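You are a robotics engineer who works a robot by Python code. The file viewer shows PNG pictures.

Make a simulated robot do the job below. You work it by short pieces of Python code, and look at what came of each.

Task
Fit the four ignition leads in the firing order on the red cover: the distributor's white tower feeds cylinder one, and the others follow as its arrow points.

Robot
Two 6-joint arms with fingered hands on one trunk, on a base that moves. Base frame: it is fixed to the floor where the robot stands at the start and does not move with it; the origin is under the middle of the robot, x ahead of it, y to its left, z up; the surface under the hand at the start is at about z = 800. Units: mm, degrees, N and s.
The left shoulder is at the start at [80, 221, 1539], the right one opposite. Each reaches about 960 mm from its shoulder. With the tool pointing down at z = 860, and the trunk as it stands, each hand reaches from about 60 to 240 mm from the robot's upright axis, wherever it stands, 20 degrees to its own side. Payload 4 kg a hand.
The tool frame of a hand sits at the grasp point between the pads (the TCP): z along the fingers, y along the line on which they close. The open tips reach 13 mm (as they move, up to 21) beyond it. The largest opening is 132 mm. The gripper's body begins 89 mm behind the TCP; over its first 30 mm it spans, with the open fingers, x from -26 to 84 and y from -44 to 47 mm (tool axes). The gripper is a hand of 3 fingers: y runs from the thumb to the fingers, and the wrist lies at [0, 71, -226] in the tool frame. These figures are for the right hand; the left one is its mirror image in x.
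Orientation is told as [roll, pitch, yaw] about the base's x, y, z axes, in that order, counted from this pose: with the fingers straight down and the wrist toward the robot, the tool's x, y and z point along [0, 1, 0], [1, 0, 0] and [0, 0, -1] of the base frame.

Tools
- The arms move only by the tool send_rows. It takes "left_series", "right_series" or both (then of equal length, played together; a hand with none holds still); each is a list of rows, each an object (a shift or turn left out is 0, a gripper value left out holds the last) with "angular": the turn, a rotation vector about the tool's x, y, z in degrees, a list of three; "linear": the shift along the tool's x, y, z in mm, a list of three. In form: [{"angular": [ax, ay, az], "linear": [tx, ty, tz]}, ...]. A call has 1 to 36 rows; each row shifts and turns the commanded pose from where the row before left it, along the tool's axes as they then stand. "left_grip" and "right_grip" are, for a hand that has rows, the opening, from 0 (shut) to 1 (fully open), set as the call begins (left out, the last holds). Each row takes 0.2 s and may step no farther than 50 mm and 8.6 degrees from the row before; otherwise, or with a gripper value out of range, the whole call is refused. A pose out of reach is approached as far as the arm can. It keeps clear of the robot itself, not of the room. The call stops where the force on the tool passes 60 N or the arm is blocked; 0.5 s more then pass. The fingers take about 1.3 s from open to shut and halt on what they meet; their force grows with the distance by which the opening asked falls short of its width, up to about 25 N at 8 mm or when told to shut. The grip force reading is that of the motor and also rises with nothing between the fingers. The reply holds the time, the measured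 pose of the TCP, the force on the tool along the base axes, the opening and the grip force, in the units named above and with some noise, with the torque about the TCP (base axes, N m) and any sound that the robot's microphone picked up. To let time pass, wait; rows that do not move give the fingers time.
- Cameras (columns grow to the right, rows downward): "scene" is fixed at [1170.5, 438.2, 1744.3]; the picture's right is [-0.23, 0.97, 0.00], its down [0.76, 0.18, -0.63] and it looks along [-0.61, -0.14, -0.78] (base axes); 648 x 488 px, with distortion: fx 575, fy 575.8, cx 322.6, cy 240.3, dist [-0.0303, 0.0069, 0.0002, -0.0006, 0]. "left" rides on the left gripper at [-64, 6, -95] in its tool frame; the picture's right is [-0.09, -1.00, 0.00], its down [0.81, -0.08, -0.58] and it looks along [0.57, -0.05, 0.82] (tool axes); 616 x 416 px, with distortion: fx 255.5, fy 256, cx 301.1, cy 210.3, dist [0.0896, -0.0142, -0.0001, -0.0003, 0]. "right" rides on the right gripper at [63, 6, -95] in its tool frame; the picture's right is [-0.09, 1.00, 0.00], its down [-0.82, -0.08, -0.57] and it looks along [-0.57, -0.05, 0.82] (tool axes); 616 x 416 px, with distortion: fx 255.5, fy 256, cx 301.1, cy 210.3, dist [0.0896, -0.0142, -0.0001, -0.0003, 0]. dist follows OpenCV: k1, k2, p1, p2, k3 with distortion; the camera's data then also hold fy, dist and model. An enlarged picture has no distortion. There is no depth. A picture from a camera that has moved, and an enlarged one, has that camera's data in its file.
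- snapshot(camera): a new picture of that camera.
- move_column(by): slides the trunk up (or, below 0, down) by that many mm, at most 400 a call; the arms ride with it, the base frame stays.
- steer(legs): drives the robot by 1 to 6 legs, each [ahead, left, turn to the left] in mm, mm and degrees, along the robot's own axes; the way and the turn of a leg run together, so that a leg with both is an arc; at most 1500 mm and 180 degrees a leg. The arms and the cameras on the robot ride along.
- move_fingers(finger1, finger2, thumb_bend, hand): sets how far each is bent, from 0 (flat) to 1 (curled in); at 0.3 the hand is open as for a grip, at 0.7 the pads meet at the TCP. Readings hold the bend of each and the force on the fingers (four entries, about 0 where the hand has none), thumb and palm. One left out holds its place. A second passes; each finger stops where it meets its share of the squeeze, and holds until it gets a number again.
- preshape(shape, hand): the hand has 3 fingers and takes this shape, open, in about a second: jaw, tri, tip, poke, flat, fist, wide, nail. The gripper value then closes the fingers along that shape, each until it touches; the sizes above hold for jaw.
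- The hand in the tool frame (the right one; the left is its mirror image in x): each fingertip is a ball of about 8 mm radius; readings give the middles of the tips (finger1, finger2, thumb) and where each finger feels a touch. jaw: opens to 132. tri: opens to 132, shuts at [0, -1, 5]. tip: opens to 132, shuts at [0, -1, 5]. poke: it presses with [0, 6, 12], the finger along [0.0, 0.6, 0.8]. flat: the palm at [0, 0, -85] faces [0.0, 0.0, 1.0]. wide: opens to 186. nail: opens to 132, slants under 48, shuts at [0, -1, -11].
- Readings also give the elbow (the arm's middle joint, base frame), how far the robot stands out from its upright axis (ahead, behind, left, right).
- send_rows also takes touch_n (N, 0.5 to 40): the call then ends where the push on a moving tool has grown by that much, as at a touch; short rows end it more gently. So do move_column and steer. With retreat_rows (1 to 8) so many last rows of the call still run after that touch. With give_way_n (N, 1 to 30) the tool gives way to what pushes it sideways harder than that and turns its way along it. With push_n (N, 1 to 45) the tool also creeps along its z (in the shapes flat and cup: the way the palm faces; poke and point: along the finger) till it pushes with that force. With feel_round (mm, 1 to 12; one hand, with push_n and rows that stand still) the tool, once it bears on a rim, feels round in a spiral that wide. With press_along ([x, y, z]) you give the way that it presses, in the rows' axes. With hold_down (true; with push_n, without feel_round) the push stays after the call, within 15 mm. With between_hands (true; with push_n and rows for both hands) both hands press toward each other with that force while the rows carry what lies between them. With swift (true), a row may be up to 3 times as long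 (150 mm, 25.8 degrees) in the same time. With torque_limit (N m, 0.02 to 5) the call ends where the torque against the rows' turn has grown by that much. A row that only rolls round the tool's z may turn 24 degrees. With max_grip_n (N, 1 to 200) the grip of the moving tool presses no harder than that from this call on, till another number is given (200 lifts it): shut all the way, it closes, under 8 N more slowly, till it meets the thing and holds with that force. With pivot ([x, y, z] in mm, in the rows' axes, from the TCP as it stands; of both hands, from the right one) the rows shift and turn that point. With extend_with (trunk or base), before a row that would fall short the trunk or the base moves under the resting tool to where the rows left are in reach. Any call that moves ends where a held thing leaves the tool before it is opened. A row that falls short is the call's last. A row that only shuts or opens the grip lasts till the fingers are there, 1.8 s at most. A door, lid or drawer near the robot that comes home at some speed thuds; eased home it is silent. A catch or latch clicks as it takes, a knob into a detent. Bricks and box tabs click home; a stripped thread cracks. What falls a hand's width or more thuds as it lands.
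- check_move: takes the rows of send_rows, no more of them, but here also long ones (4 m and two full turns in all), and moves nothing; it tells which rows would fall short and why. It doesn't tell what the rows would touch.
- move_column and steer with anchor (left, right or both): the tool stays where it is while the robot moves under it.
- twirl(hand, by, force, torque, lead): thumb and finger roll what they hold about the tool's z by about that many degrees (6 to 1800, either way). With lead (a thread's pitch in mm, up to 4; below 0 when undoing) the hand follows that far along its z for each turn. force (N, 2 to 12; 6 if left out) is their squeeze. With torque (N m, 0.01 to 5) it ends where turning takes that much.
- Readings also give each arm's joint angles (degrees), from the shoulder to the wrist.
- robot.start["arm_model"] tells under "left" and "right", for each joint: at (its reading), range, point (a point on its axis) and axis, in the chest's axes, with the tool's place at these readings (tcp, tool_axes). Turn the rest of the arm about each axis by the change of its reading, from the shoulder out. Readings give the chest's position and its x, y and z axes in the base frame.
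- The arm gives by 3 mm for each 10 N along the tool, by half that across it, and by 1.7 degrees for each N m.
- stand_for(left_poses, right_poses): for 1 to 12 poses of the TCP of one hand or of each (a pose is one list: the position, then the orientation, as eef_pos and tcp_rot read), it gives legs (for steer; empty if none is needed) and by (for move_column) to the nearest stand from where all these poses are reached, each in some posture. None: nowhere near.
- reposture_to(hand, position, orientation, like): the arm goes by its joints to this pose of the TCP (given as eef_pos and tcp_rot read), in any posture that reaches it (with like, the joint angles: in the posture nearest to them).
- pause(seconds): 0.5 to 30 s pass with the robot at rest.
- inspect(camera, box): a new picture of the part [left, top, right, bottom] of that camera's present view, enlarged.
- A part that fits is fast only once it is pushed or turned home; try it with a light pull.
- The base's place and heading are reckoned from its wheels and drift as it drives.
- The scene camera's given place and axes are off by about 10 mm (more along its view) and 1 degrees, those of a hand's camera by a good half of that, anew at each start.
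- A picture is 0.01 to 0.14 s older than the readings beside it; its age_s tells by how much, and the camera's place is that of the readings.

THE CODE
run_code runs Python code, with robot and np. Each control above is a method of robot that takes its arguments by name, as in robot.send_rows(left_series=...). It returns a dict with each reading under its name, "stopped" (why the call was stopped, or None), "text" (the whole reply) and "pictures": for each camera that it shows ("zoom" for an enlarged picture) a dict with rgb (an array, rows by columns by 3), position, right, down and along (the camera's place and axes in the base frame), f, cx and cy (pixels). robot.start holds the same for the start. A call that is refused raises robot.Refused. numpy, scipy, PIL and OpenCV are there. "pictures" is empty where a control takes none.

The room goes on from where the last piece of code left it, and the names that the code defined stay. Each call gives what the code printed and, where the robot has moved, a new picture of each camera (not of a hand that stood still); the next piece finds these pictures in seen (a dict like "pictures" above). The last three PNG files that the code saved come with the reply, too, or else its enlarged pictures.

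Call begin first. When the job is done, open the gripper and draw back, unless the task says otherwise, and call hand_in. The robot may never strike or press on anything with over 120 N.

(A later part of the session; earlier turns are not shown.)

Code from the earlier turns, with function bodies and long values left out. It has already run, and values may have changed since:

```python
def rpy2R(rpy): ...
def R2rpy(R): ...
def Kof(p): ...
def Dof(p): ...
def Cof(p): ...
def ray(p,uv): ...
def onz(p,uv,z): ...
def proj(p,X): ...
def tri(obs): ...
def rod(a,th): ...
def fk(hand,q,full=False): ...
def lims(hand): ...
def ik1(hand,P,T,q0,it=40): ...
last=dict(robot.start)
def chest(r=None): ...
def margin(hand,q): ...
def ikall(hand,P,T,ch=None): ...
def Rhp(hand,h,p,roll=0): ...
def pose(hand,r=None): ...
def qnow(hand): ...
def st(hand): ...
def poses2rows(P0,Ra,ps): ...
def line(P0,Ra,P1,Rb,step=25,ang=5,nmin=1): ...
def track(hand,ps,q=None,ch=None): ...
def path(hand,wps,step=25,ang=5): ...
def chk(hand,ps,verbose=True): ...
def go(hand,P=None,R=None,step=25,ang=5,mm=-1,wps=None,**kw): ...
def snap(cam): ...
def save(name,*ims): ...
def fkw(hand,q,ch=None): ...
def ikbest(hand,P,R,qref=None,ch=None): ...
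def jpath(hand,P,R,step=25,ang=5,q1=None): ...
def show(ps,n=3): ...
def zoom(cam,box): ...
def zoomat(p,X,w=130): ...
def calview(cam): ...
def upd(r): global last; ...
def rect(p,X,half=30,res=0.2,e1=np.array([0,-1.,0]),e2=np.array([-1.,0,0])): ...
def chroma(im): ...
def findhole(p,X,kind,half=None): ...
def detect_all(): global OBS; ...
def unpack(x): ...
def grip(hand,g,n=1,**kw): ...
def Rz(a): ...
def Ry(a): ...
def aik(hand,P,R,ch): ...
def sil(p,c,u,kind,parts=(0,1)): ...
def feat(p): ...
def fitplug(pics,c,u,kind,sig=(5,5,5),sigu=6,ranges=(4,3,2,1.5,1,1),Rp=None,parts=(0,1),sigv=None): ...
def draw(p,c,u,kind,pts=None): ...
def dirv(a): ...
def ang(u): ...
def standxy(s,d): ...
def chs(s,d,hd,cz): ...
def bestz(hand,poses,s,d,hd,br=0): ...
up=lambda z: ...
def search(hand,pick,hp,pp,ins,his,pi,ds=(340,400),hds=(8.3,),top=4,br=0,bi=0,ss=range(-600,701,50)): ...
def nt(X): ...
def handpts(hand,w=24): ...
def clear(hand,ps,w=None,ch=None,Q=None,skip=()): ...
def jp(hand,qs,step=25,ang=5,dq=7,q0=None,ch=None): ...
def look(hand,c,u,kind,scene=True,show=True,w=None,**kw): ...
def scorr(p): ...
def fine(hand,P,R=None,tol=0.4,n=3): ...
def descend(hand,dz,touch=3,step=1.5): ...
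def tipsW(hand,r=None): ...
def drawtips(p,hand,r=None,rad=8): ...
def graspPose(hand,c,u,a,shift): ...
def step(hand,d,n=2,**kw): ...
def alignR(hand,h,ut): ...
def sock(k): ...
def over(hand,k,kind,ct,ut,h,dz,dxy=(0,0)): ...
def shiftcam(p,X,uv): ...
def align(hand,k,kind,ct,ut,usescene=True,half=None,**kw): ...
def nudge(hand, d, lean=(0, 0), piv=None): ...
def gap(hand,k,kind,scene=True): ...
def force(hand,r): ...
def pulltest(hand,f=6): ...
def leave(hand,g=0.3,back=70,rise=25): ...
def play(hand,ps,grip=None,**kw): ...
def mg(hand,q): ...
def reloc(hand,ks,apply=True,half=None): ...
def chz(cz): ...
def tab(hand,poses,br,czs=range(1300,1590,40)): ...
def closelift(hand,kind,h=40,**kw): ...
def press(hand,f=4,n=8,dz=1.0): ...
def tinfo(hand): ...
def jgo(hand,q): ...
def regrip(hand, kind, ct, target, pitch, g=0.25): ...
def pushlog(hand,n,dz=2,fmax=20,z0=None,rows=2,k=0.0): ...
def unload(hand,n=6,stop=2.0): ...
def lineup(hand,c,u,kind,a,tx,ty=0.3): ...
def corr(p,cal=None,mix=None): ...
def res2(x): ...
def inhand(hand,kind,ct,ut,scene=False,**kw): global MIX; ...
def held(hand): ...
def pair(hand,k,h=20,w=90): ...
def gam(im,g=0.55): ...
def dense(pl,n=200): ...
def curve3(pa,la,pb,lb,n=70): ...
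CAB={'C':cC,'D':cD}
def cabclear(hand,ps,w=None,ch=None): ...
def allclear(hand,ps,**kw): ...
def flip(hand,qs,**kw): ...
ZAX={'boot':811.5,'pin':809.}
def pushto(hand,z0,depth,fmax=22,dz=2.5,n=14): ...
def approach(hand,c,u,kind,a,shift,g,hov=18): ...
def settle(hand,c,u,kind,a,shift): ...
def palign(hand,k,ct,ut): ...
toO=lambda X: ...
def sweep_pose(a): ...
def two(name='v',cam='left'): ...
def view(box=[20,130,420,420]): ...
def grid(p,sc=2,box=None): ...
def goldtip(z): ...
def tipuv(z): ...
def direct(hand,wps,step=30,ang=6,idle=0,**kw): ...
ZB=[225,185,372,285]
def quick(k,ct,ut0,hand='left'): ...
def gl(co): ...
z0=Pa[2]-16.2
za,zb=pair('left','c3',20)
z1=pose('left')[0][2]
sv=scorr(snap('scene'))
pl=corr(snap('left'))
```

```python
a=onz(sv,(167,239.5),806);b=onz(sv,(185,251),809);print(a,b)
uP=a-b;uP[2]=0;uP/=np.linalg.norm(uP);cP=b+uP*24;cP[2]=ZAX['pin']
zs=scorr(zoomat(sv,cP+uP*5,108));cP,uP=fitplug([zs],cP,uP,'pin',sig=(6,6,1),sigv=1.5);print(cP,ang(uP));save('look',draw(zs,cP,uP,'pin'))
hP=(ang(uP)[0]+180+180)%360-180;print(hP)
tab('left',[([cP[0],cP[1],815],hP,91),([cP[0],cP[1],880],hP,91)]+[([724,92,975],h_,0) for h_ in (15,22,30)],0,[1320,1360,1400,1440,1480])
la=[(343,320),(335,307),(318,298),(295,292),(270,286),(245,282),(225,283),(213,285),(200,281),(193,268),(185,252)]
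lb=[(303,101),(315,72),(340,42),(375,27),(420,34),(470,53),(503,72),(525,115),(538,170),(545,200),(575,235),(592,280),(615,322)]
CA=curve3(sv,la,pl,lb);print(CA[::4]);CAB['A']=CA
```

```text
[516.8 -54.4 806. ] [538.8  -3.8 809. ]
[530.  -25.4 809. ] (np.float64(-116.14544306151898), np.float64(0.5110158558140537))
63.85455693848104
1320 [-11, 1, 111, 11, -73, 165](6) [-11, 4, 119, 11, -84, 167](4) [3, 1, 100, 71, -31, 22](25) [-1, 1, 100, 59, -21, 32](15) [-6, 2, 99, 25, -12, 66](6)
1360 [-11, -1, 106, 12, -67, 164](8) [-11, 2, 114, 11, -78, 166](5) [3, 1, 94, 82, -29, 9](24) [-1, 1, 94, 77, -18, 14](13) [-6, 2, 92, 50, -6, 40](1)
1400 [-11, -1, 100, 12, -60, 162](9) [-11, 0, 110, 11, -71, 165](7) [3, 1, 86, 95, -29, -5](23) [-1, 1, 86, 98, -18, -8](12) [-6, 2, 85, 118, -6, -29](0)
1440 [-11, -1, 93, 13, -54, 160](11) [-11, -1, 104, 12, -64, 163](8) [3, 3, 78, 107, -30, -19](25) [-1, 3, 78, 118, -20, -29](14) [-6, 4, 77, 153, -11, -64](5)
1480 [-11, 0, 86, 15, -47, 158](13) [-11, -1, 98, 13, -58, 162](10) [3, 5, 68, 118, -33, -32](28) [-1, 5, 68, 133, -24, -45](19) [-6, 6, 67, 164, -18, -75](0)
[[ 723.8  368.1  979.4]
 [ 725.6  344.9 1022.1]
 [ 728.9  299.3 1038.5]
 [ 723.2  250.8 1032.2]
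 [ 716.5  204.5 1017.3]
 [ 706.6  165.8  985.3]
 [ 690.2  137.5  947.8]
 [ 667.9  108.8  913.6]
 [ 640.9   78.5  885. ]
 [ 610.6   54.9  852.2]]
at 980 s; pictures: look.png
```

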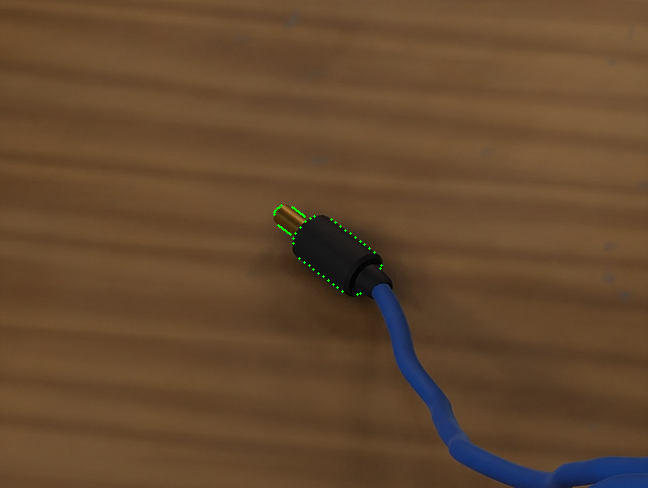

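```python
G,R=graspPose('left',cP,uP,1.0,0.3);G[2]=817
W=[([520,330,990],Rhp('left',5,25)),([490,130,960],Rhp('left',35,62)),(G+up(55),R)]
ps=path('left',W,25,5);m=chk('left',ps);allclear('left',ps)
cl={**clear('left',ps),**cabclear('left',ps)}
if m>=2 and min(v_[0] for v_ in cl.values())>20:
    go('left',wps=W,step=25,ang=5,grip=0.235);st('left')
    c,u=approach('left',cP,uP,'pin',1.0,0.3,0.235);st('left')
```

```text
margin min 8 end 8 maxdq 9 qend [-11.  -0. 108.  12. -70. 164.]
{'table': (64, 22, 0), 'A': (57, 20, 8)}
left P [528.2 -24.1 873. ] rpy [  0.9  -0.2 153.4] F [-0.1, 0.1, 0.4] w 30.2 ff 0.1 q [-11.4  -0.9 109.7  11.5 -70.5 164.2] t 986.0
far [526.1 -24.1 809.4] (np.float64(-116.04453000154916), np.float64(0.008295153475490027))
near [526.3 -23.5 809.2] (np.float64(-115.97351661875119), np.float64(-0.25096647303815195))
left P [525.9 -23.  833.7] rpy [  1.3   0.  153.9] F [0.7, -0.7, -0.4] w 30.2 ff 0.0 q [-11.1  -2.3 104.5  12.3 -64.  163.1] t 987.7
at 988 s; pictures: scene, left, far.png, look.png
```

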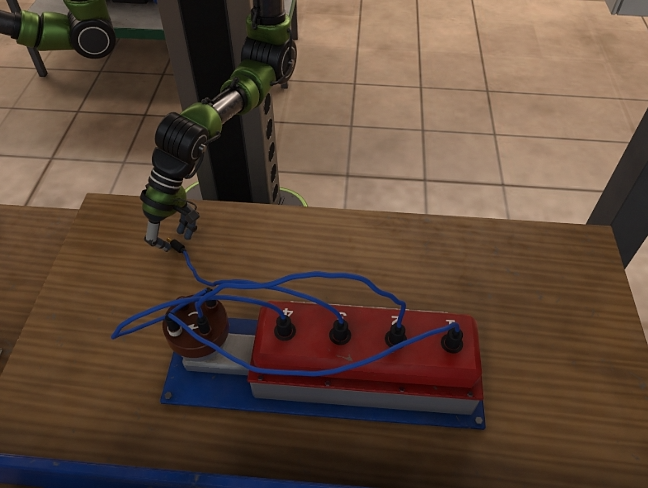

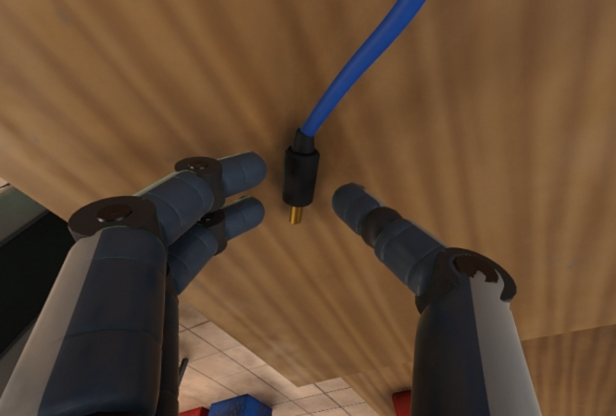

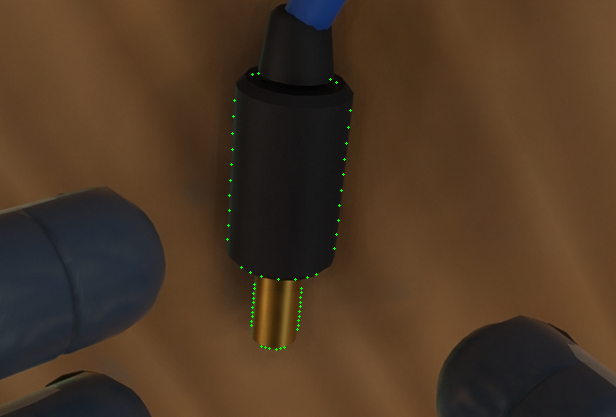

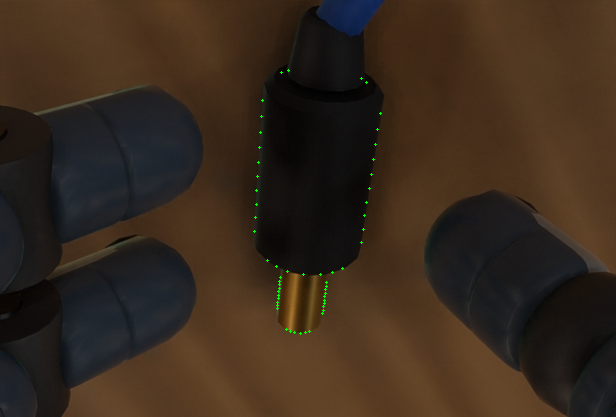

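```python
ct,ut,pics=settle('left',c,u,'pin',0.5,0.3)
```

```text
STOPPED: stopped in row 10 (left hand): the force on the tool changed by as much as was asked; the commanded pose now lies on the row's line, as far along as the tool got
  >> stopped in row 10 (left hand): the force on the tool changed by as much as was asked; the commanded pose now lies on the row's line, as far along as the tool got
left P [528.  -22.8 816. ] rpy [  0.5  -0.1 154.4] F [-0.8, 0.4, 1.2] w 30.5 ff 0.1 q [-11.8  -2.3 101.3  11.2 -60.6 163.5] t 991.7
[-0.2 -0.   0.7] [1.1, 0.0, 0.1, 0.0, 0.0, 0.0]
inhand [0.2 2.3 6.4] tilt z,y [0.7 0.5]
at 992 s; pictures: scene, left, look.png
```

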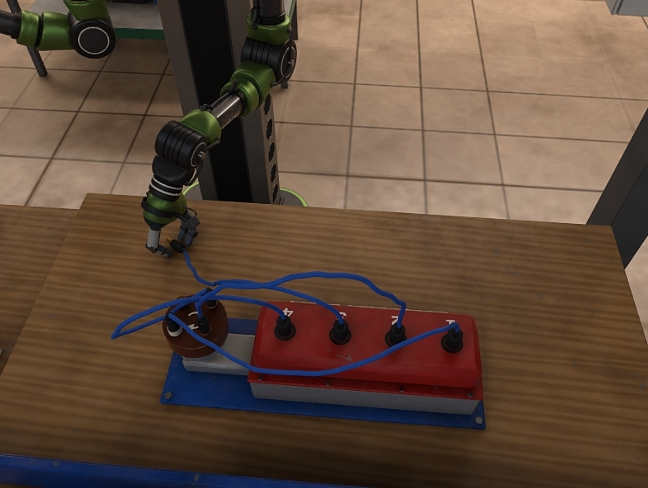

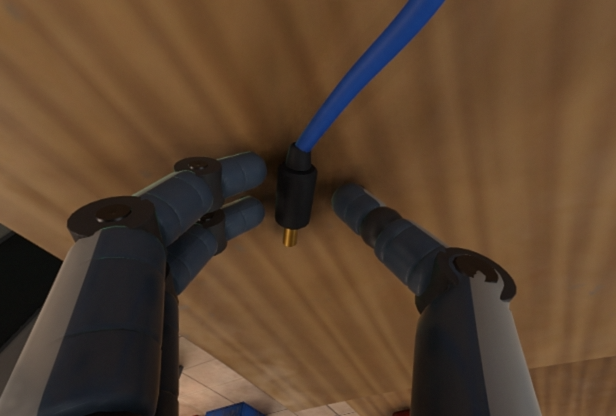

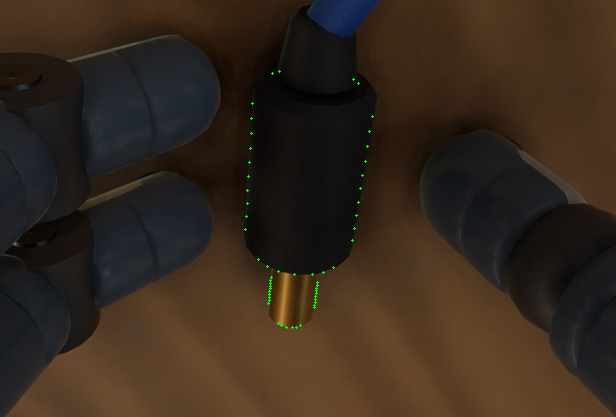

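```python
P,R=pose('left');step('left',R@np.array([-0.6,1.8,0]),1)
press('left',2.8)
grip('left',0,4,max_grip_n=8);st('left');print(last['left_finger forces'],last['left_fingertips'],last['left_touch'])
ct,ut,pics=inhand('left','pin',np.array([0.5,0,5.]),np.array([1.,0,0]),sig=(4,4,2),sigu=5,sigv=1.5)
```

```text
press [-0.   0.   3.1] [526.3, -22.6, 814.5] [0.6, 1.5, 0.0, 0.1, 1.6, 0.0]
left P [526.2 -22.5 814. ] rpy [  0.5   0.  154.4] F [0.4, 0.4, 2.7] w 14.9 ff 7.7 q [-11.6  -2.6 101.5  11.4 -60.4 163.2] t 995.7
[3.6, 5.0, 0.0, 0.1, 8.3, 0.0] [[-12.6, 14.5, 4.6], [12.2, 13.8, 4.6], [-0.1, -14.8, 2.7]] [[-11.9, 8.7, 6.4], [11.5, 8.1, 7.1], [-1.5, -10.2, 4.6]]
inhand [ 1.7 -0.1  6.2] tilt z,y [ 0.1 -1.7]
at 996 s; pictures: scene, left, look.png
```

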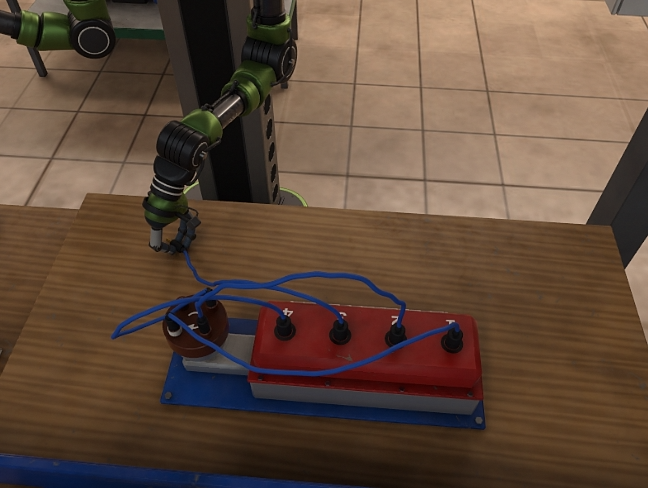

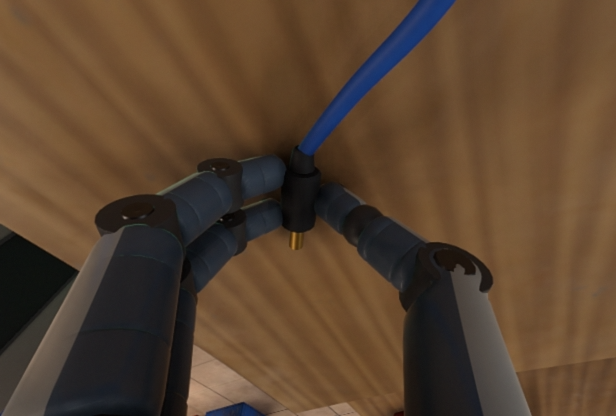

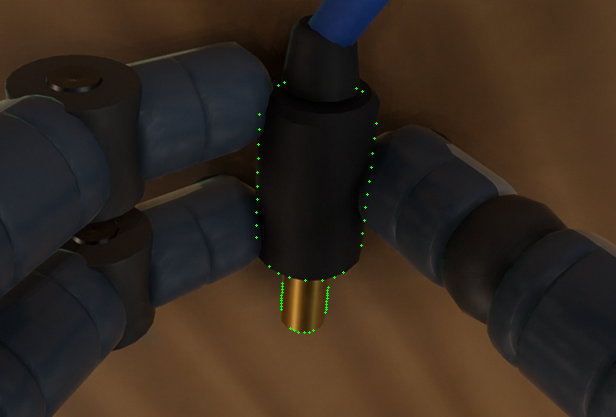

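```python
grip('left',0.19,2);press('left',5.5,n=6,dz=1.0)
grip('left',0,4,max_grip_n=8);st('left');print(last['left_finger forces'],last['left_fingertips'],last['left_touch'])
P,R=pose('left');go('left',wps=[(P+up(5),R),(P+up(14),R)],step=2.5);st('left');held('left')
print(last['left_finger forces'],last['left_fingertips'],last['left_touch'])
ct,ut,pics=inhand('left','pin',np.array([1,0,5.]),np.array([1.,0,0]),sig=(4,4,2),sigu=5,sigv=1.5)
```

```text
press [-1.2  2.   9.3] [527.1, -23.1, 814.3] [4.1, 0.0, 0.0, 0.1, 5.4, 0.0]
left P [526.3 -23.6 813.4] rpy [  0.4   0.2 154.4] F [1.3, -0.7, 7.3] w 13.0 ff 7.9 q [-11.7  -2.6 101.5  11.3 -60.1 163.3] t 1000.7
[6.9, 4.5, 0.1, 0.0, 13.2, 0.0] [[-11.4, 14.2, 4.4], [11.9, 13.0, 4.8], [0.3, -15.9, 4.3]] [[-12.1, 9.3, 8.3], [11.5, 7.7, 5.4], [-1.4, -11.4, 8.7]]
left P [526.1 -23.6 825.8] rpy [  0.5   0.  154.3] F [-0.2, -0.1, -0.6] w 13.1 ff 8.1 q [-11.6  -2.6 103.5  11.1 -62.2 163.7] t 1002.3
[4.4, 4.2, 0.0, 0.0, 8.4, 0.1] [[-11.4, 14.2, 4.4], [11.9, 13.0, 4.8], [0.3, -15.9, 4.3]] [[-12.1, 8.0, 4.8], [11.2, 7.7, 5.0], [-0.2, -9.4, 3.5]]
inhand [ 1.  -0.5  6. ] tilt z,y [ 0.3 -1.2]
at 1002 s; pictures: scene, left, look.png
```

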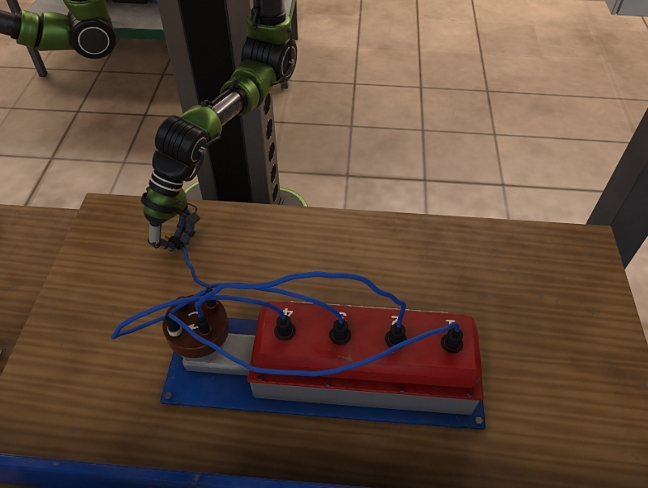

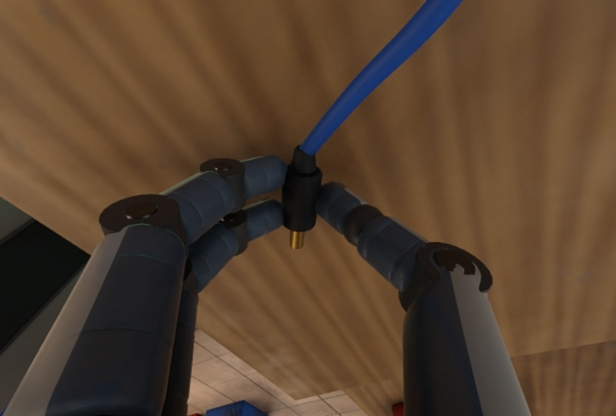

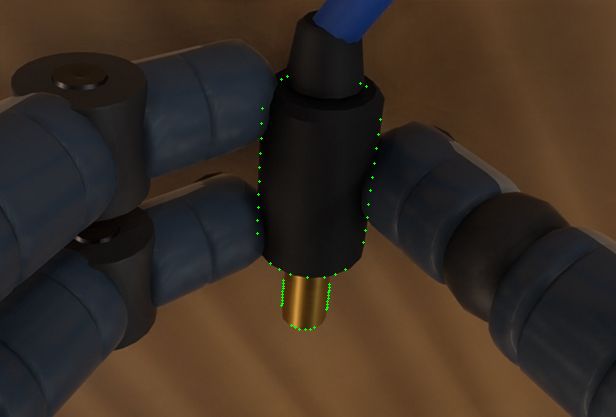

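```python
W=[([560,-60,850],Rhp('left',40,65)),([620,-75,900],Rhp('left',22,25)),([660,-50,975],Rhp('left',15,0))]
ps=path('left',W,22,5);m=chk('left',ps);allclear('left',ps)
if m>=2:
    go('left',wps=W,step=22,ang=5);st('left');held('left')
    print(last['left_finger forces'],last['left_touch'])
    ct,ut,pics=inhand('left','pin',ct,ut,sig=(3,3,2),sigu=5)
```

```text
margin min 11 end 53 maxdq 61 qend [-21.  -5.  94. 108.  -5. -18.]
{'table': (21, 0, 4), 'A': (62, 0, 13)}
Traceback (most recent call last):
  File "code175", line 5, in <module>
    go('left',wps=W,step=22,ang=5);st('left');held('left')
    ~~^^^^^^^^^^^^^^^^^^^^^^^^^^^^
  File "code5", line 62, in go
    return play(hand,ps,**kw)
  File "code48", line 6, in play
    if 'fall short' in c: raise Exception(c.split('\n')[0])
                          ^^^^^^^^^^^^^^^^^^^^^^^^^^^^^^^^^
Exception: left hand would fall short: row 22, 23 (row 22: the arm can't take that pose from this posture; short by 4.0 mm and 1.0 degrees; another posture of the arm reaches the last pose; with extend_with the robot looks for a place from which the rows are in reach)
at 1002 s; pictures: scene
```

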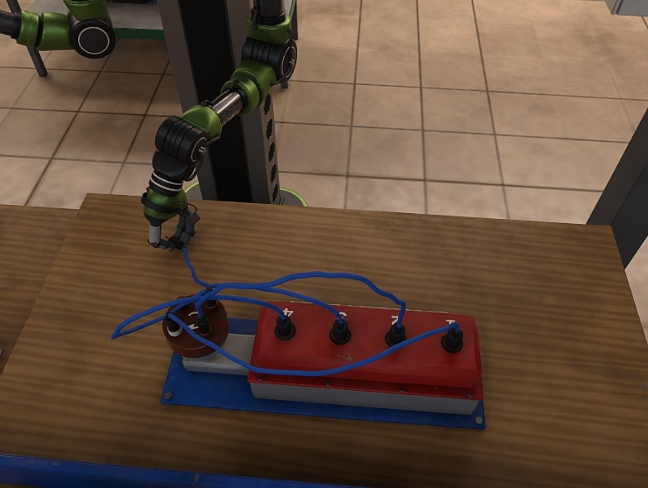

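```python
W=[([560,-60,850],Rhp('left',35,65)),([620,-75,900],Rhp('left',8,25)),([660,-50,975],Rhp('left',0,0))]
ps=path('left',W,22,5);m=chk('left',ps);allclear('left',ps)
if m>=2:
    go('left',wps=W,step=22,ang=5);st('left');held('left')
    print(last['left_finger forces'],last['left_touch'])
    ct,ut,pics=inhand('left','pin',ct,ut,sig=(3,3,2),sigu=5)
```

```text
margin min 12 end 53 maxdq 14 qend [-10.  -6.  94.  93. -31.  -4.]
{'table': (21, 0, 4), 'A': (62, 0, 13)}
left P [658.8 -48.6 976.6] rpy [-90.   -0.2  90.1] F [-0.1, -0.3, 0.2] w 13.5 ff 8.2 q [-10.5  -6.9  95.2  93.1 -30.2  -3.8] t 1007.7
[4.0, 4.0, 0.0, 0.0, 8.1, 0.0] [[-12.0, 7.9, 4.9], [10.6, 7.5, 4.7], [0.3, -9.4, 4.4]]
inhand [ 0.6 -0.6  5.3] tilt z,y [-2.1 -2.2]
at 1008 s; pictures: scene, left, look.png
```

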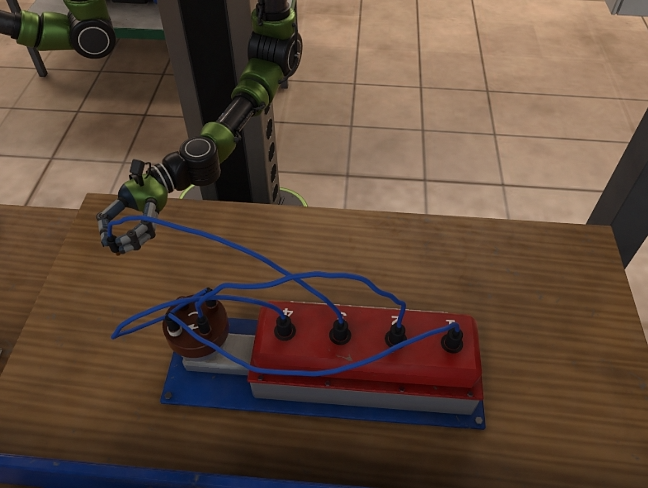

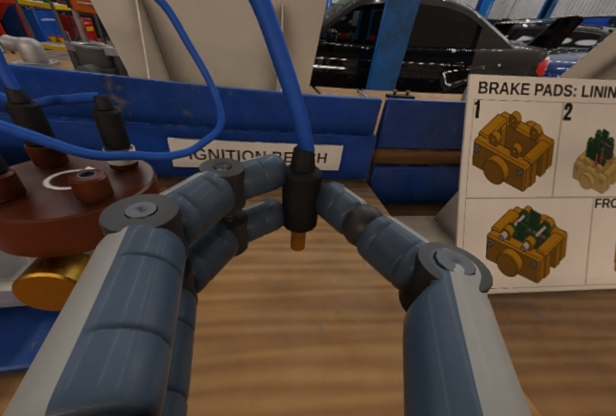

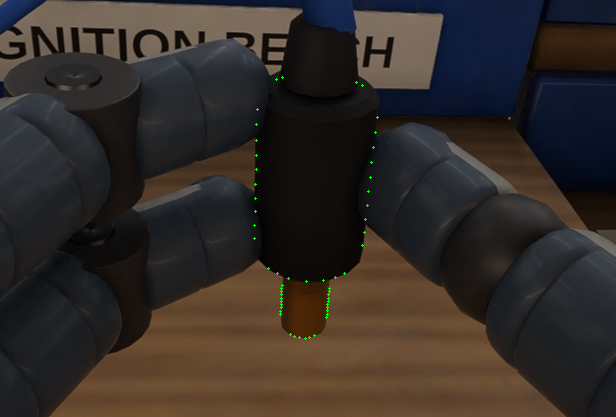

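```python
UV0,ar=tipuv(zoom('left',ZB));print(UV0,ar);ut0=ut.copy()
reloc('left',['t2'],apply=False)
HH=20
P,R=over('left','t2','pin',ct,ut,HH,10,(-0.5,1.5));print(P)
W=[([675,45,990],Rhp('left',12,0)),(P-dirv(HH)*20+up(4),R)]
ps=path('left',W+[(P,R)],15,4);m=chk('left',ps);print(cabclear('left',ps))
go('left',wps=W,step=15,ang=4)
direct('left',[(P,R)],step=7,idle=3);st('left');held('left')
ct1,ut1,dxy,im1,dt=quick('t2',ct,ut0);save('q',gam(im1))
```

```text
[307.7 275. ] 3530
t2 [0.7 1.5 0. ] 0.88
[722.1  93.8 981.6]
margin min 50 end 60 maxdq 3 qend [  0.   1.  87.  96. -21. -10.]
{'C': (44, 12, 4), 'D': (-3, 12, 4), 'A': (13, 12, 5)}
left P [723.8  94.7 981.1] rpy [-92.1  -2.1 109.9] F [0.2, -0.1, -1.0] w 13.2 ff 8.7 q [  0.2   0.6  87.5  96.  -21.3  -9.3] t 1011.9
t 1011.9 tilt by tip 0.7 ct [ 0.8 -1.   5.3] tilt [-1.7 -1.7] hole [-0.3  1.5  0. ] 0.87 tip-hole [1.8 0.9 9.4]
at 1012 s; pictures: scene, left, reloc.png, q.png
```

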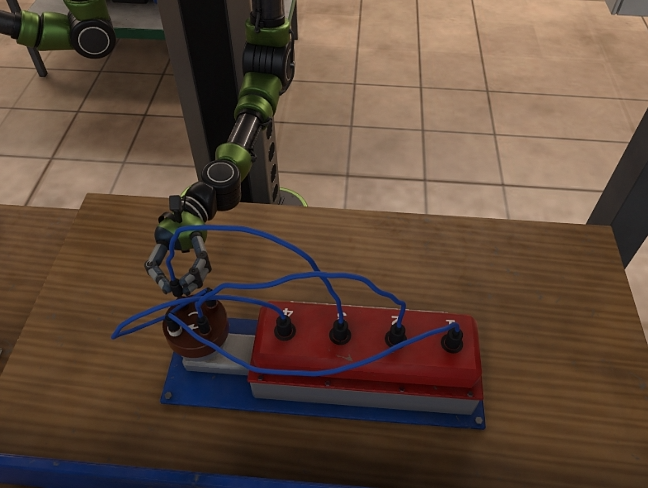

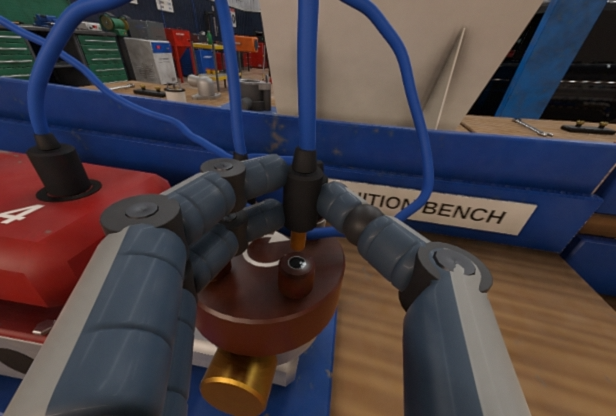

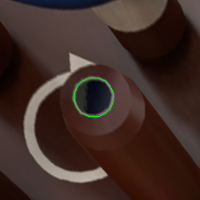

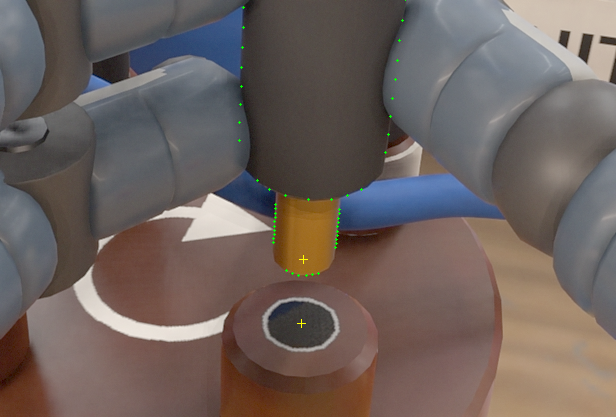

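```python
ct,ut=ct1,ut1
nudge('left',[-1.6,-0.9,-5.9]);step('left',[0,0,0],3);st('left')
za,zb,off,lean=palign('left','t2',ct,ut)
```

```text
left P [722.5  93.1 974.5] rpy [-92.1  -2.1 109.9] F [0.0, -0.3, 0.8] w 13.2 ff 8.1 q [  0.1   0.5  86.5  98.4 -21.3 -11.9] t 1013.6
hole score 0.50 [-1.7 -3.3  0. ]
hand only [-2.   0.2  0.4] [-3.6 -0.4]
both [-1.8  0.3  0. ] [-5.4 -0.5]
at 1014 s; pictures: scene, left, align.png
```

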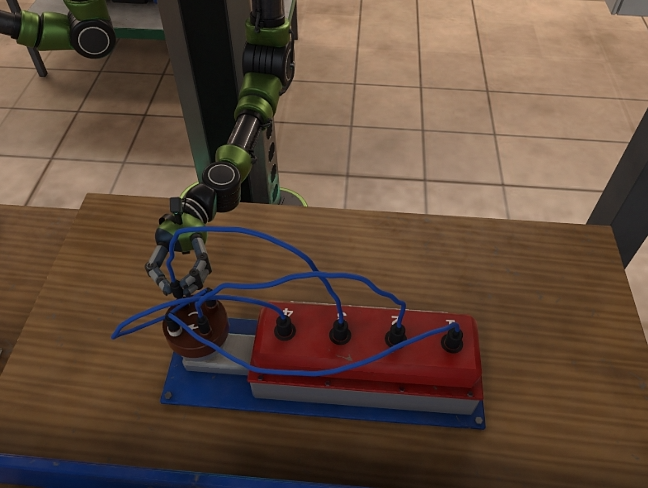

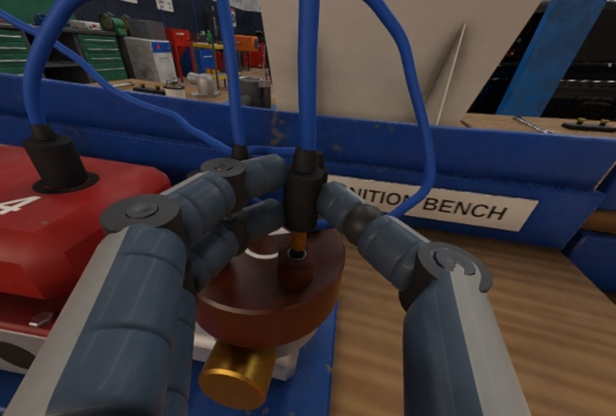

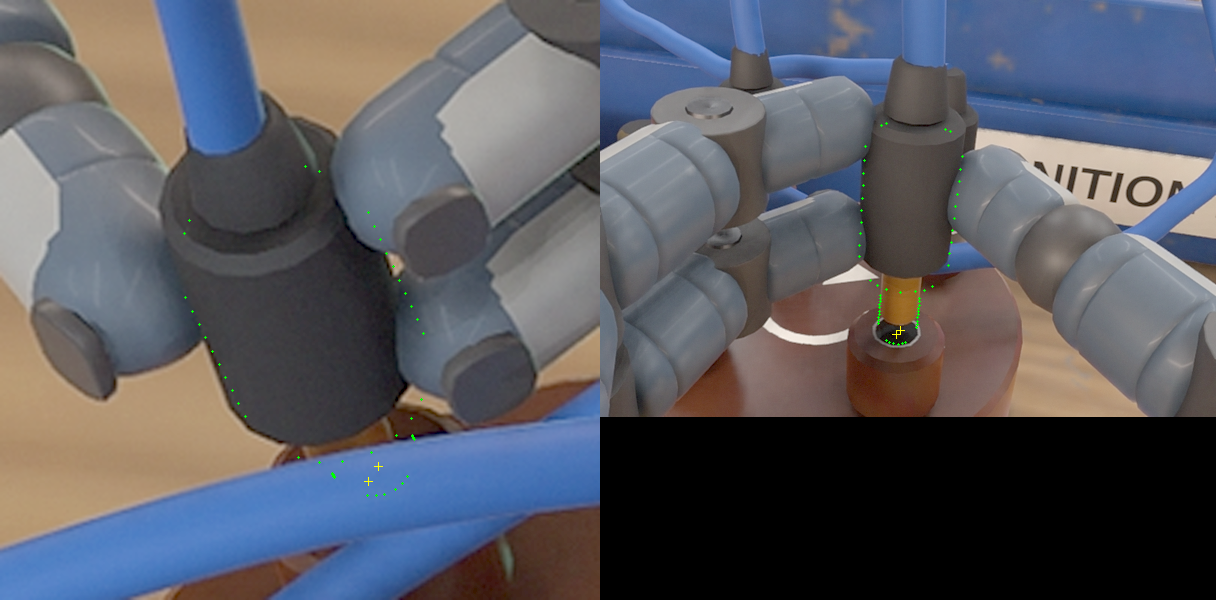

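```python
P,R=pose('left');z0=P[2]-2.8
step('left',R@np.array([0,0.8,0]),2)
za_=zoom('left',ZB)
pushto('left',z0,7,fmax=7,dz=1.5)
z=zoom('left',ZB);save('q',gam(za_['rgb']),gam(z['rgb']))
```

```text
-3.1 [722.9  94.4] [-0.  -0.2 -0.3] [3.5 3.6 7.3] 13.2
-0.5 [721.7  94.4] [ 0.   0.3 -0.2] [4.  3.5 7.9] 13.1
0.7 [722.   94.5] [ 0.3 -0.2 -0.5] [4.1 3.7 7.8] 13.1
1.2 [720.9  94.3] [ 0.  -0.3  0.1] [4.2 3.3 8.1] 13.1
3.2 [722.9  94.2] [ 0.2 -0.7  0.6] [4.3 3.3 8.3] 13.1
4.0 [720.7  94.4] [ 0.  -0.9  2.7] [4.4 3.2 8.4] 13.1
4.4 [721.2  94.5] [-0.4 -0.8  3.4] [4.3 3.4 8.2] 13.1
5.2 [721.3  94. ] [-0.2 -0.6  4.9] [4.2 3.6 8.2] 13.1
7.4 [721.4  93.7] [-0.6 -0.5  4.8] [4.2 3.6 8.2] 13.1
at 1021 s; pictures: scene, left, q.png
```

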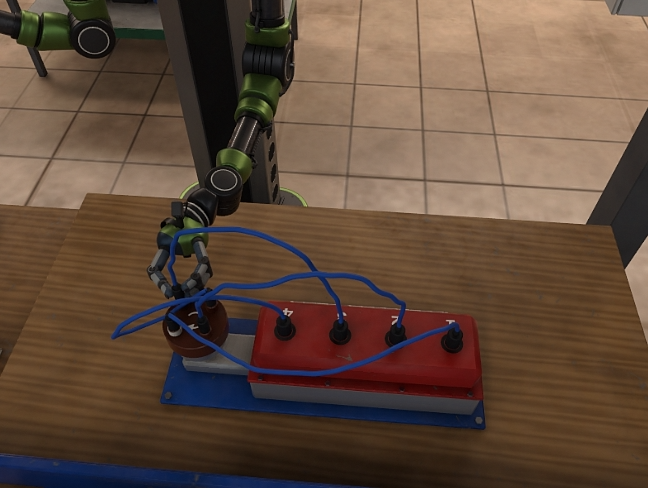

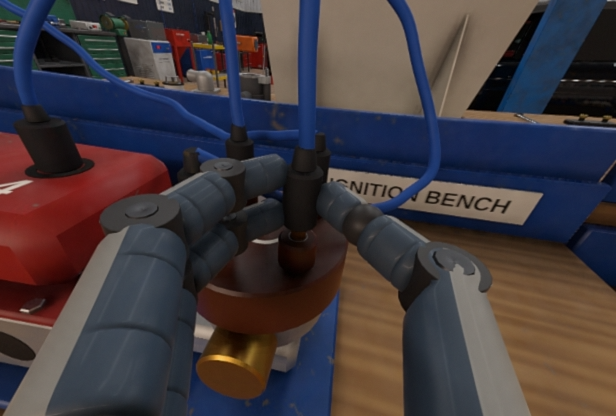

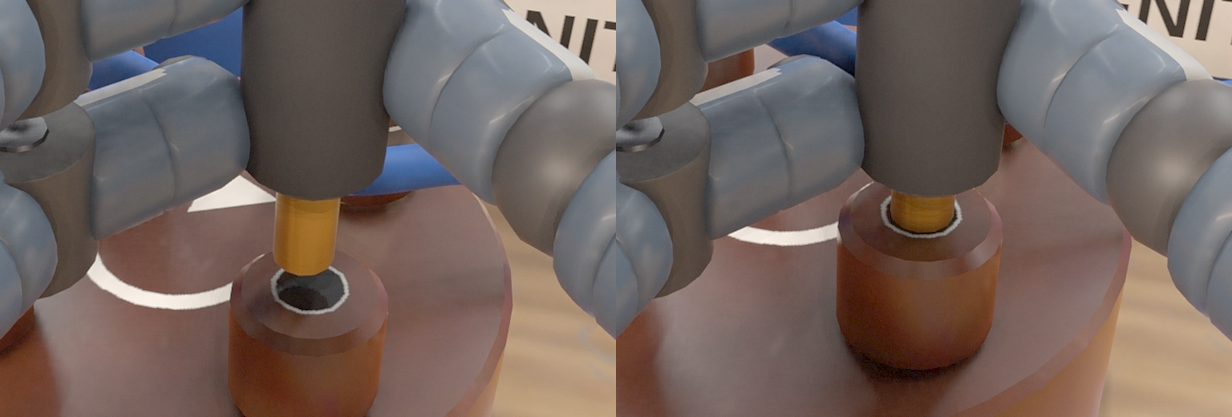

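```python
grip('left',0,2,max_grip_n=16);print(last['left_finger forces'])
r=pushlog('left',14,1.5,17.5,z0)
z=zoom('left',ZB);save('q',gam(z['rgb']))
```

```text
[7.3, 6.7, 0.0, 0.0, 14.8, 0.0]
8.5 [720.8  93.1] [ 0.2 -1.   3.1] [ 7.6  7.1 15.2] 11.8
11.1 [721.   93.7] [-0.5 -0.7  5.8] [ 7.7  7.6 15.2] 11.9
9.9 [722.   91.9] [-1.1 -0.4  7.6] [ 7.5  7.7 15.1] 11.9
10.3 [721.9  92.2] [-0.9 -1.2  9.2] [ 7.7  7.2 15.8] 11.9
12.7 [721.1  92.6] [-1.  -0.3 11.3] [ 7.7  7.5 15.4] 11.9
13.2 [721.   92.8] [-0.4 -1.2 12.1] [ 7.6  7.1 15.7] 11.9
12.9 [721.8  92.6] [-0.9 -0.5 13.3] [ 7.7  7.6 15.1] 11.9
12.7 [722.   94.5] [-1.2  0.1 15.8] [ 7.9  7.8 14.5] 12.6
  >> heard: snap
16.9 [722.1  92.4] [-0.9  0.5 12.8] [ 8.2  8.  14.6] 12.6
17.1 [722.2  92.4] [-1.2  0.9 15. ] [ 8.4  8.4 14.5] 12.5
17.2 [722.2  92.3] [-1.8  1.1 16.9] [ 8.6  8.3 14.6] 12.5
17.4 [722.2  92.1] [ 0.1  1.3 18.2] [ 8.5  8.6 15.8] 12.5
at 1031 s; pictures: scene, left, q.png
```

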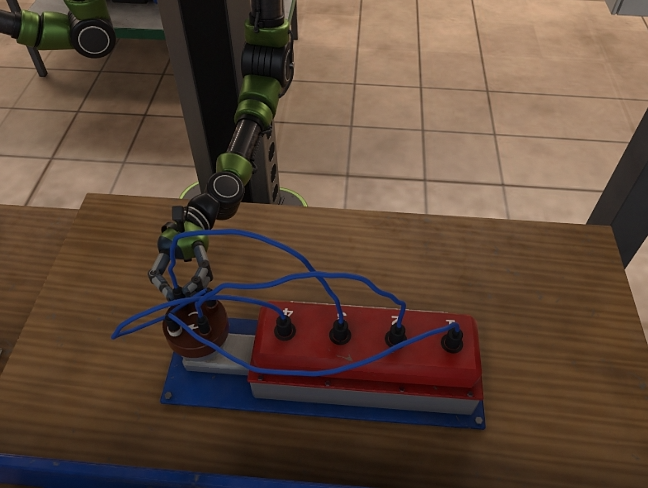

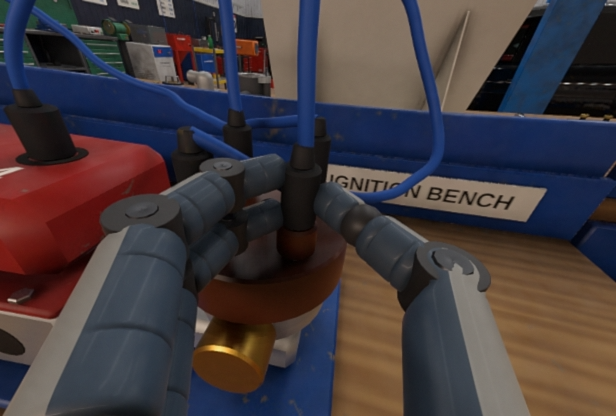

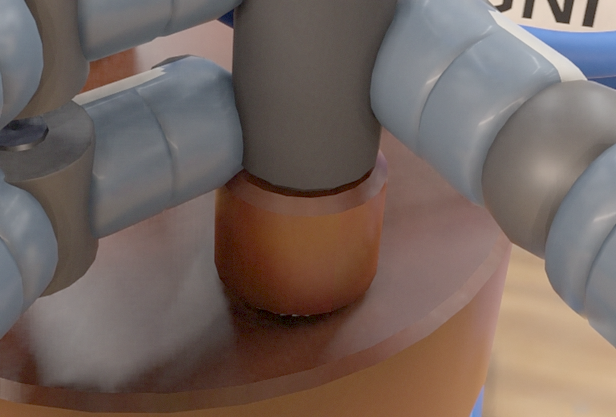

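```python
unload('left');grip('left',0.19,2);st('left')
P,R=pose('left');b=-dirv(20)
r=go('left',wps=[(P+b*10+up(3),R),(P+b*40+up(6),R),(P+b*95+up(10),Rhp('left',15,0))],step=6,touch_n=4);print(r['stopped']);st('left')
grip('left',0.8,3)
pl=corr(snap('left'));X=(sock('t1')+sock('t3'))/2+up(12);z1_=zoomat(pl,X,150)
sv=scorr(snap('scene'));z2_=zoomat(sv,X,108)
save('q',gam(z1_['rgb']),gam(z2_['rgb']))
```

```text
unloaded [ 1.4  0.8 -0.8] [721.7, 93.3, 955.8]
left P [719.8  92.2 956.5] rpy [-92.1  -2.1 109.8] F [0.7, 0.4, 1.4] w 24.5 ff 0.1 q [ -0.1   0.9  82.9 106.7 -21.8 -20.7] t 1036.4
None
left P [632.   59.8 964.5] rpy [-89.9   0.  105.2] F [-0.1, 0.4, 0.1] w 24.5 ff 0.1 q [ -2.7 -12.9  99.2  98.7 -23.2  -9.4] t 1041.0
at 1043 s; pictures: scene, left, q.png
```

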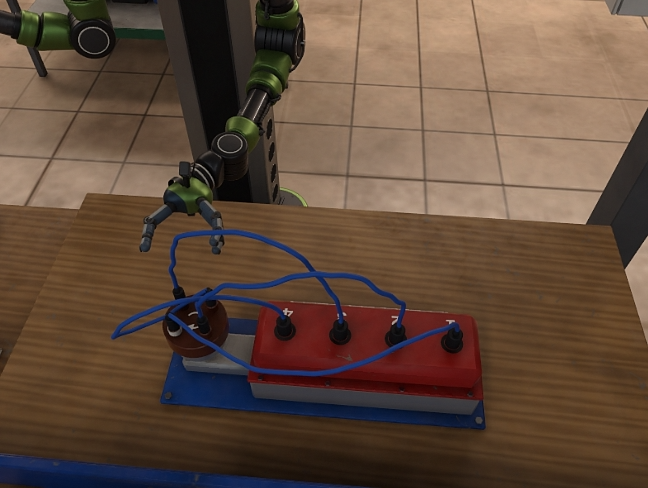

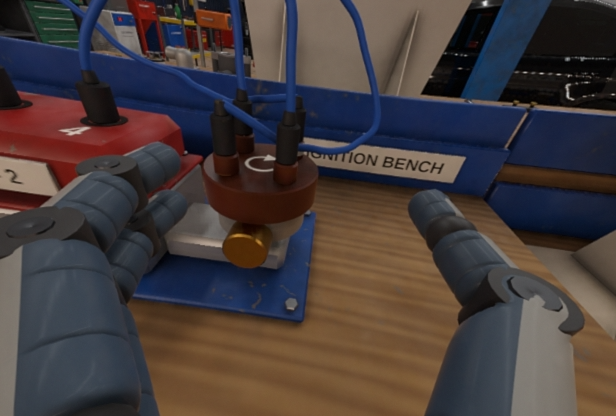

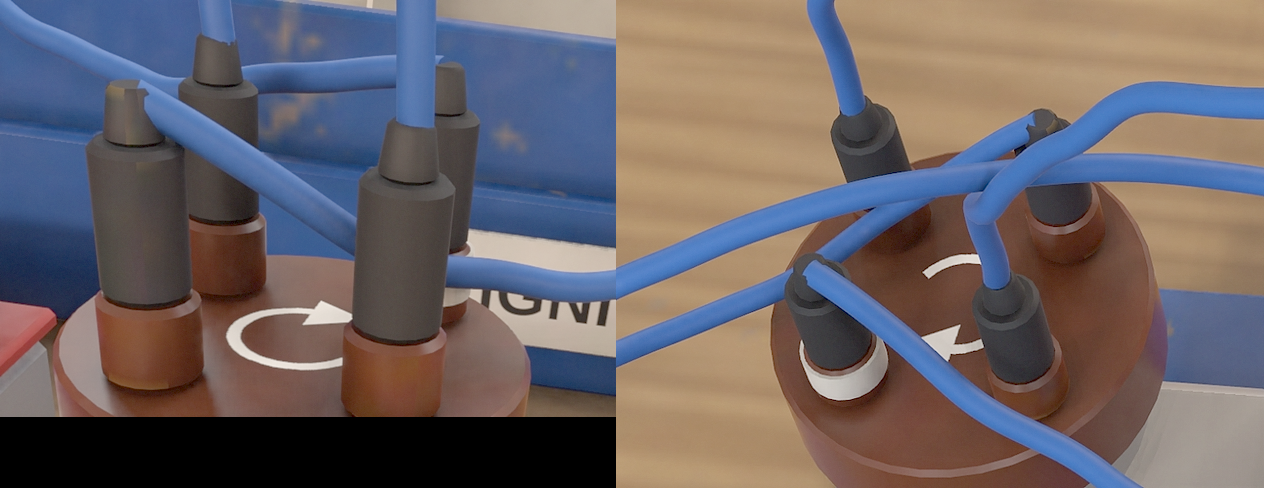

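```python
W=[([600,-10,930],Rhp('left',0,0)),([670,-90,915],Rhp('left',0,0))]
ps=path('left',W,15,4);m=chk('left',ps);allclear('left',ps)
go('left',wps=W,step=15,ang=4,touch_n=4);st('left')
pl=corr(snap('left'));X=(sock('t1')+sock('t3'))/2+up(12);z1_=zoomat(pl,X,170)
save('q',gam(z1_['rgb']))
```

```text
margin min 48 end 48 maxdq 3 qend [-17.  -1.  78. 116. -27. -28.]
{'table': (59, 13, 15), 'dist': (69, 0, 4), 'A': (41, 4, 4)}
left P [671.3 -91.2 916.3] rpy [-89.9  -0.4  90.2] F [-0.3, 0.8, 0.3] w 103.9 ff 0.2 q [-16.9  -1.4  79.4 115.  -26.5 -27.8] t 1050.8
Traceback (most recent call last):
  File "code182", line 6, in <module>
    save('q',gam(z1_['rgb']))
                 ~~~^^^^^^^
TypeError: 'NoneType' object is not subscriptable
at 1051 s; pictures: scene, left
```

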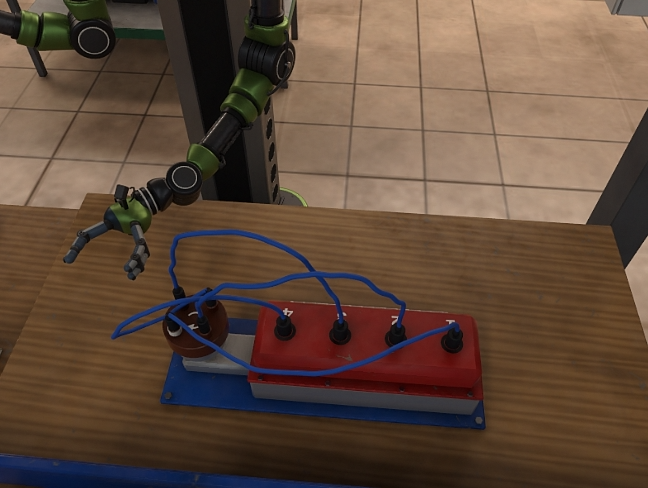

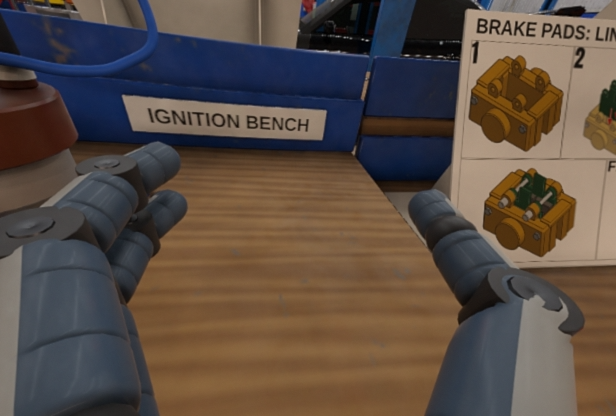

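```python
go('left',[625,-25,925],Rhp('left',8,0),step=15,ang=4,touch_n=4);st('left')
pl=corr(snap('left'));X=(sock('t1')+sock('t3'))/2+up(12);z1_=zoomat(pl,X,160)
sv=scorr(snap('scene'));z2_=zoomat(sv,sock('t1')+up(10),60)
save('q',gam(z1_['rgb']),gam(z2_['rgb']))
```

```text
left P [627.1 -23.2 924. ] rpy [-90.1   0.2  97.8] F [-0.6, -0.2, 0.0] w 103.9 ff 0.0 q [-12.8 -10.9  90.1 117.9 -23.2 -29.7] t 1054.8
at 1055 s; pictures: scene, left, q.png
```

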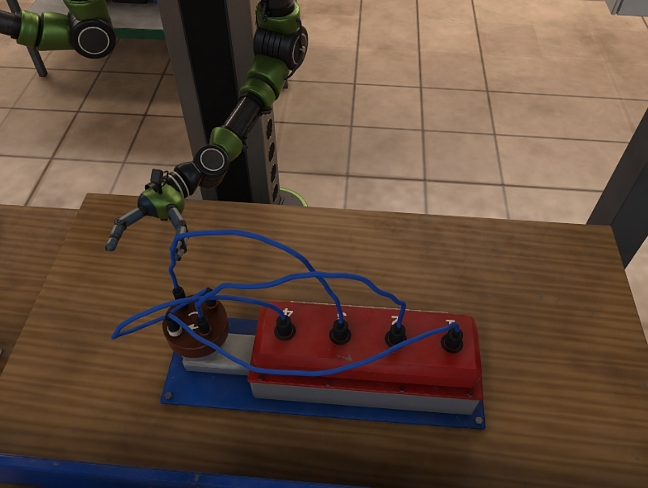

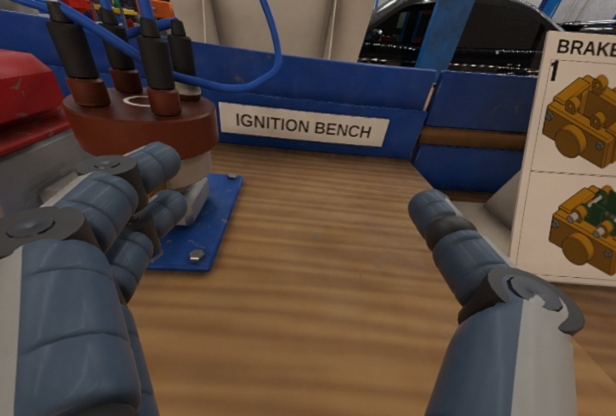

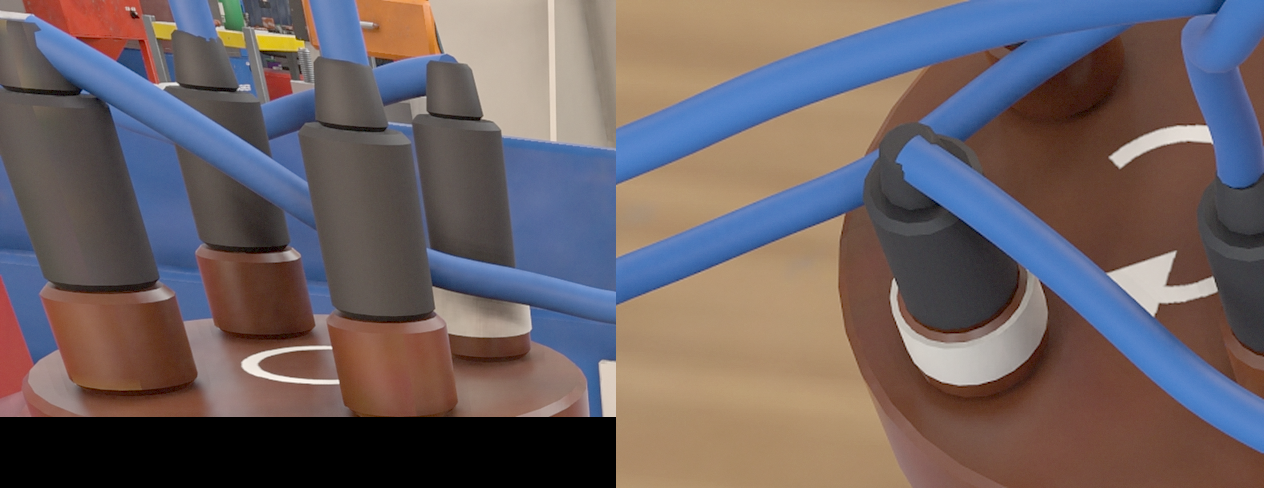

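```python
W=[([585,0,935],Rhp('left',0,8)),([545,200,960],Rhp('left',0,12)),([535,380,985],Rhp('left',5,8))]
ps=path('left',W,20,4);m=chk('left',ps);print(clear('left',ps))
go('left',wps=W,step=20,ang=4,grip=1.0);st('left')
upd(robot.pause(seconds=5))
for k_ in ('c1','c2','c3','c4'):
    print(k_,end=' ');gap('left',k_,'boot')
for k_ in ('t1','t4'):
    try: print(k_,end=' ');gap('left',k_,'pin')
    except Exception as ex: print('n/a',ex)
pl=corr(snap('left'));z1_=zoom('left',[90,60,480,260])
r_=robot.inspect(camera='scene',box=[90,200,510,440])
save('q',gam(z1_['rgb']),gam(r_['pictures']['zoom']['rgb']))
```

```text
margin min 19 end 19 maxdq 16 qend [ 59.   4.  90.  84. -96.   9.]
{'table': (82, 0, 15), 'cover': (119, 23, 4), 'dist': (84, 0, 0), 'wall': (344, 0, 0), 'stand': (218, 0, 8), 'post': (560, 23, 15)}
left P [534.3 379.9 982.9] rpy [-82.1   0.3  94.7] F [-0.5, 0.2, 0.6] w 131.3 ff 0.0 q [ 59.6   3.8  90.   84.7 -96.3   8.5] t 1060.9
c1 gap by scene -0.4
c2 gap by scene 0.1
c3 gap by scene 0.3
c4 gap by scene 0.5
t1 gap by scene -1.9
t4 gap by scene -2.3
at 1066 s; pictures: scene, left, gap.png, q.png
```

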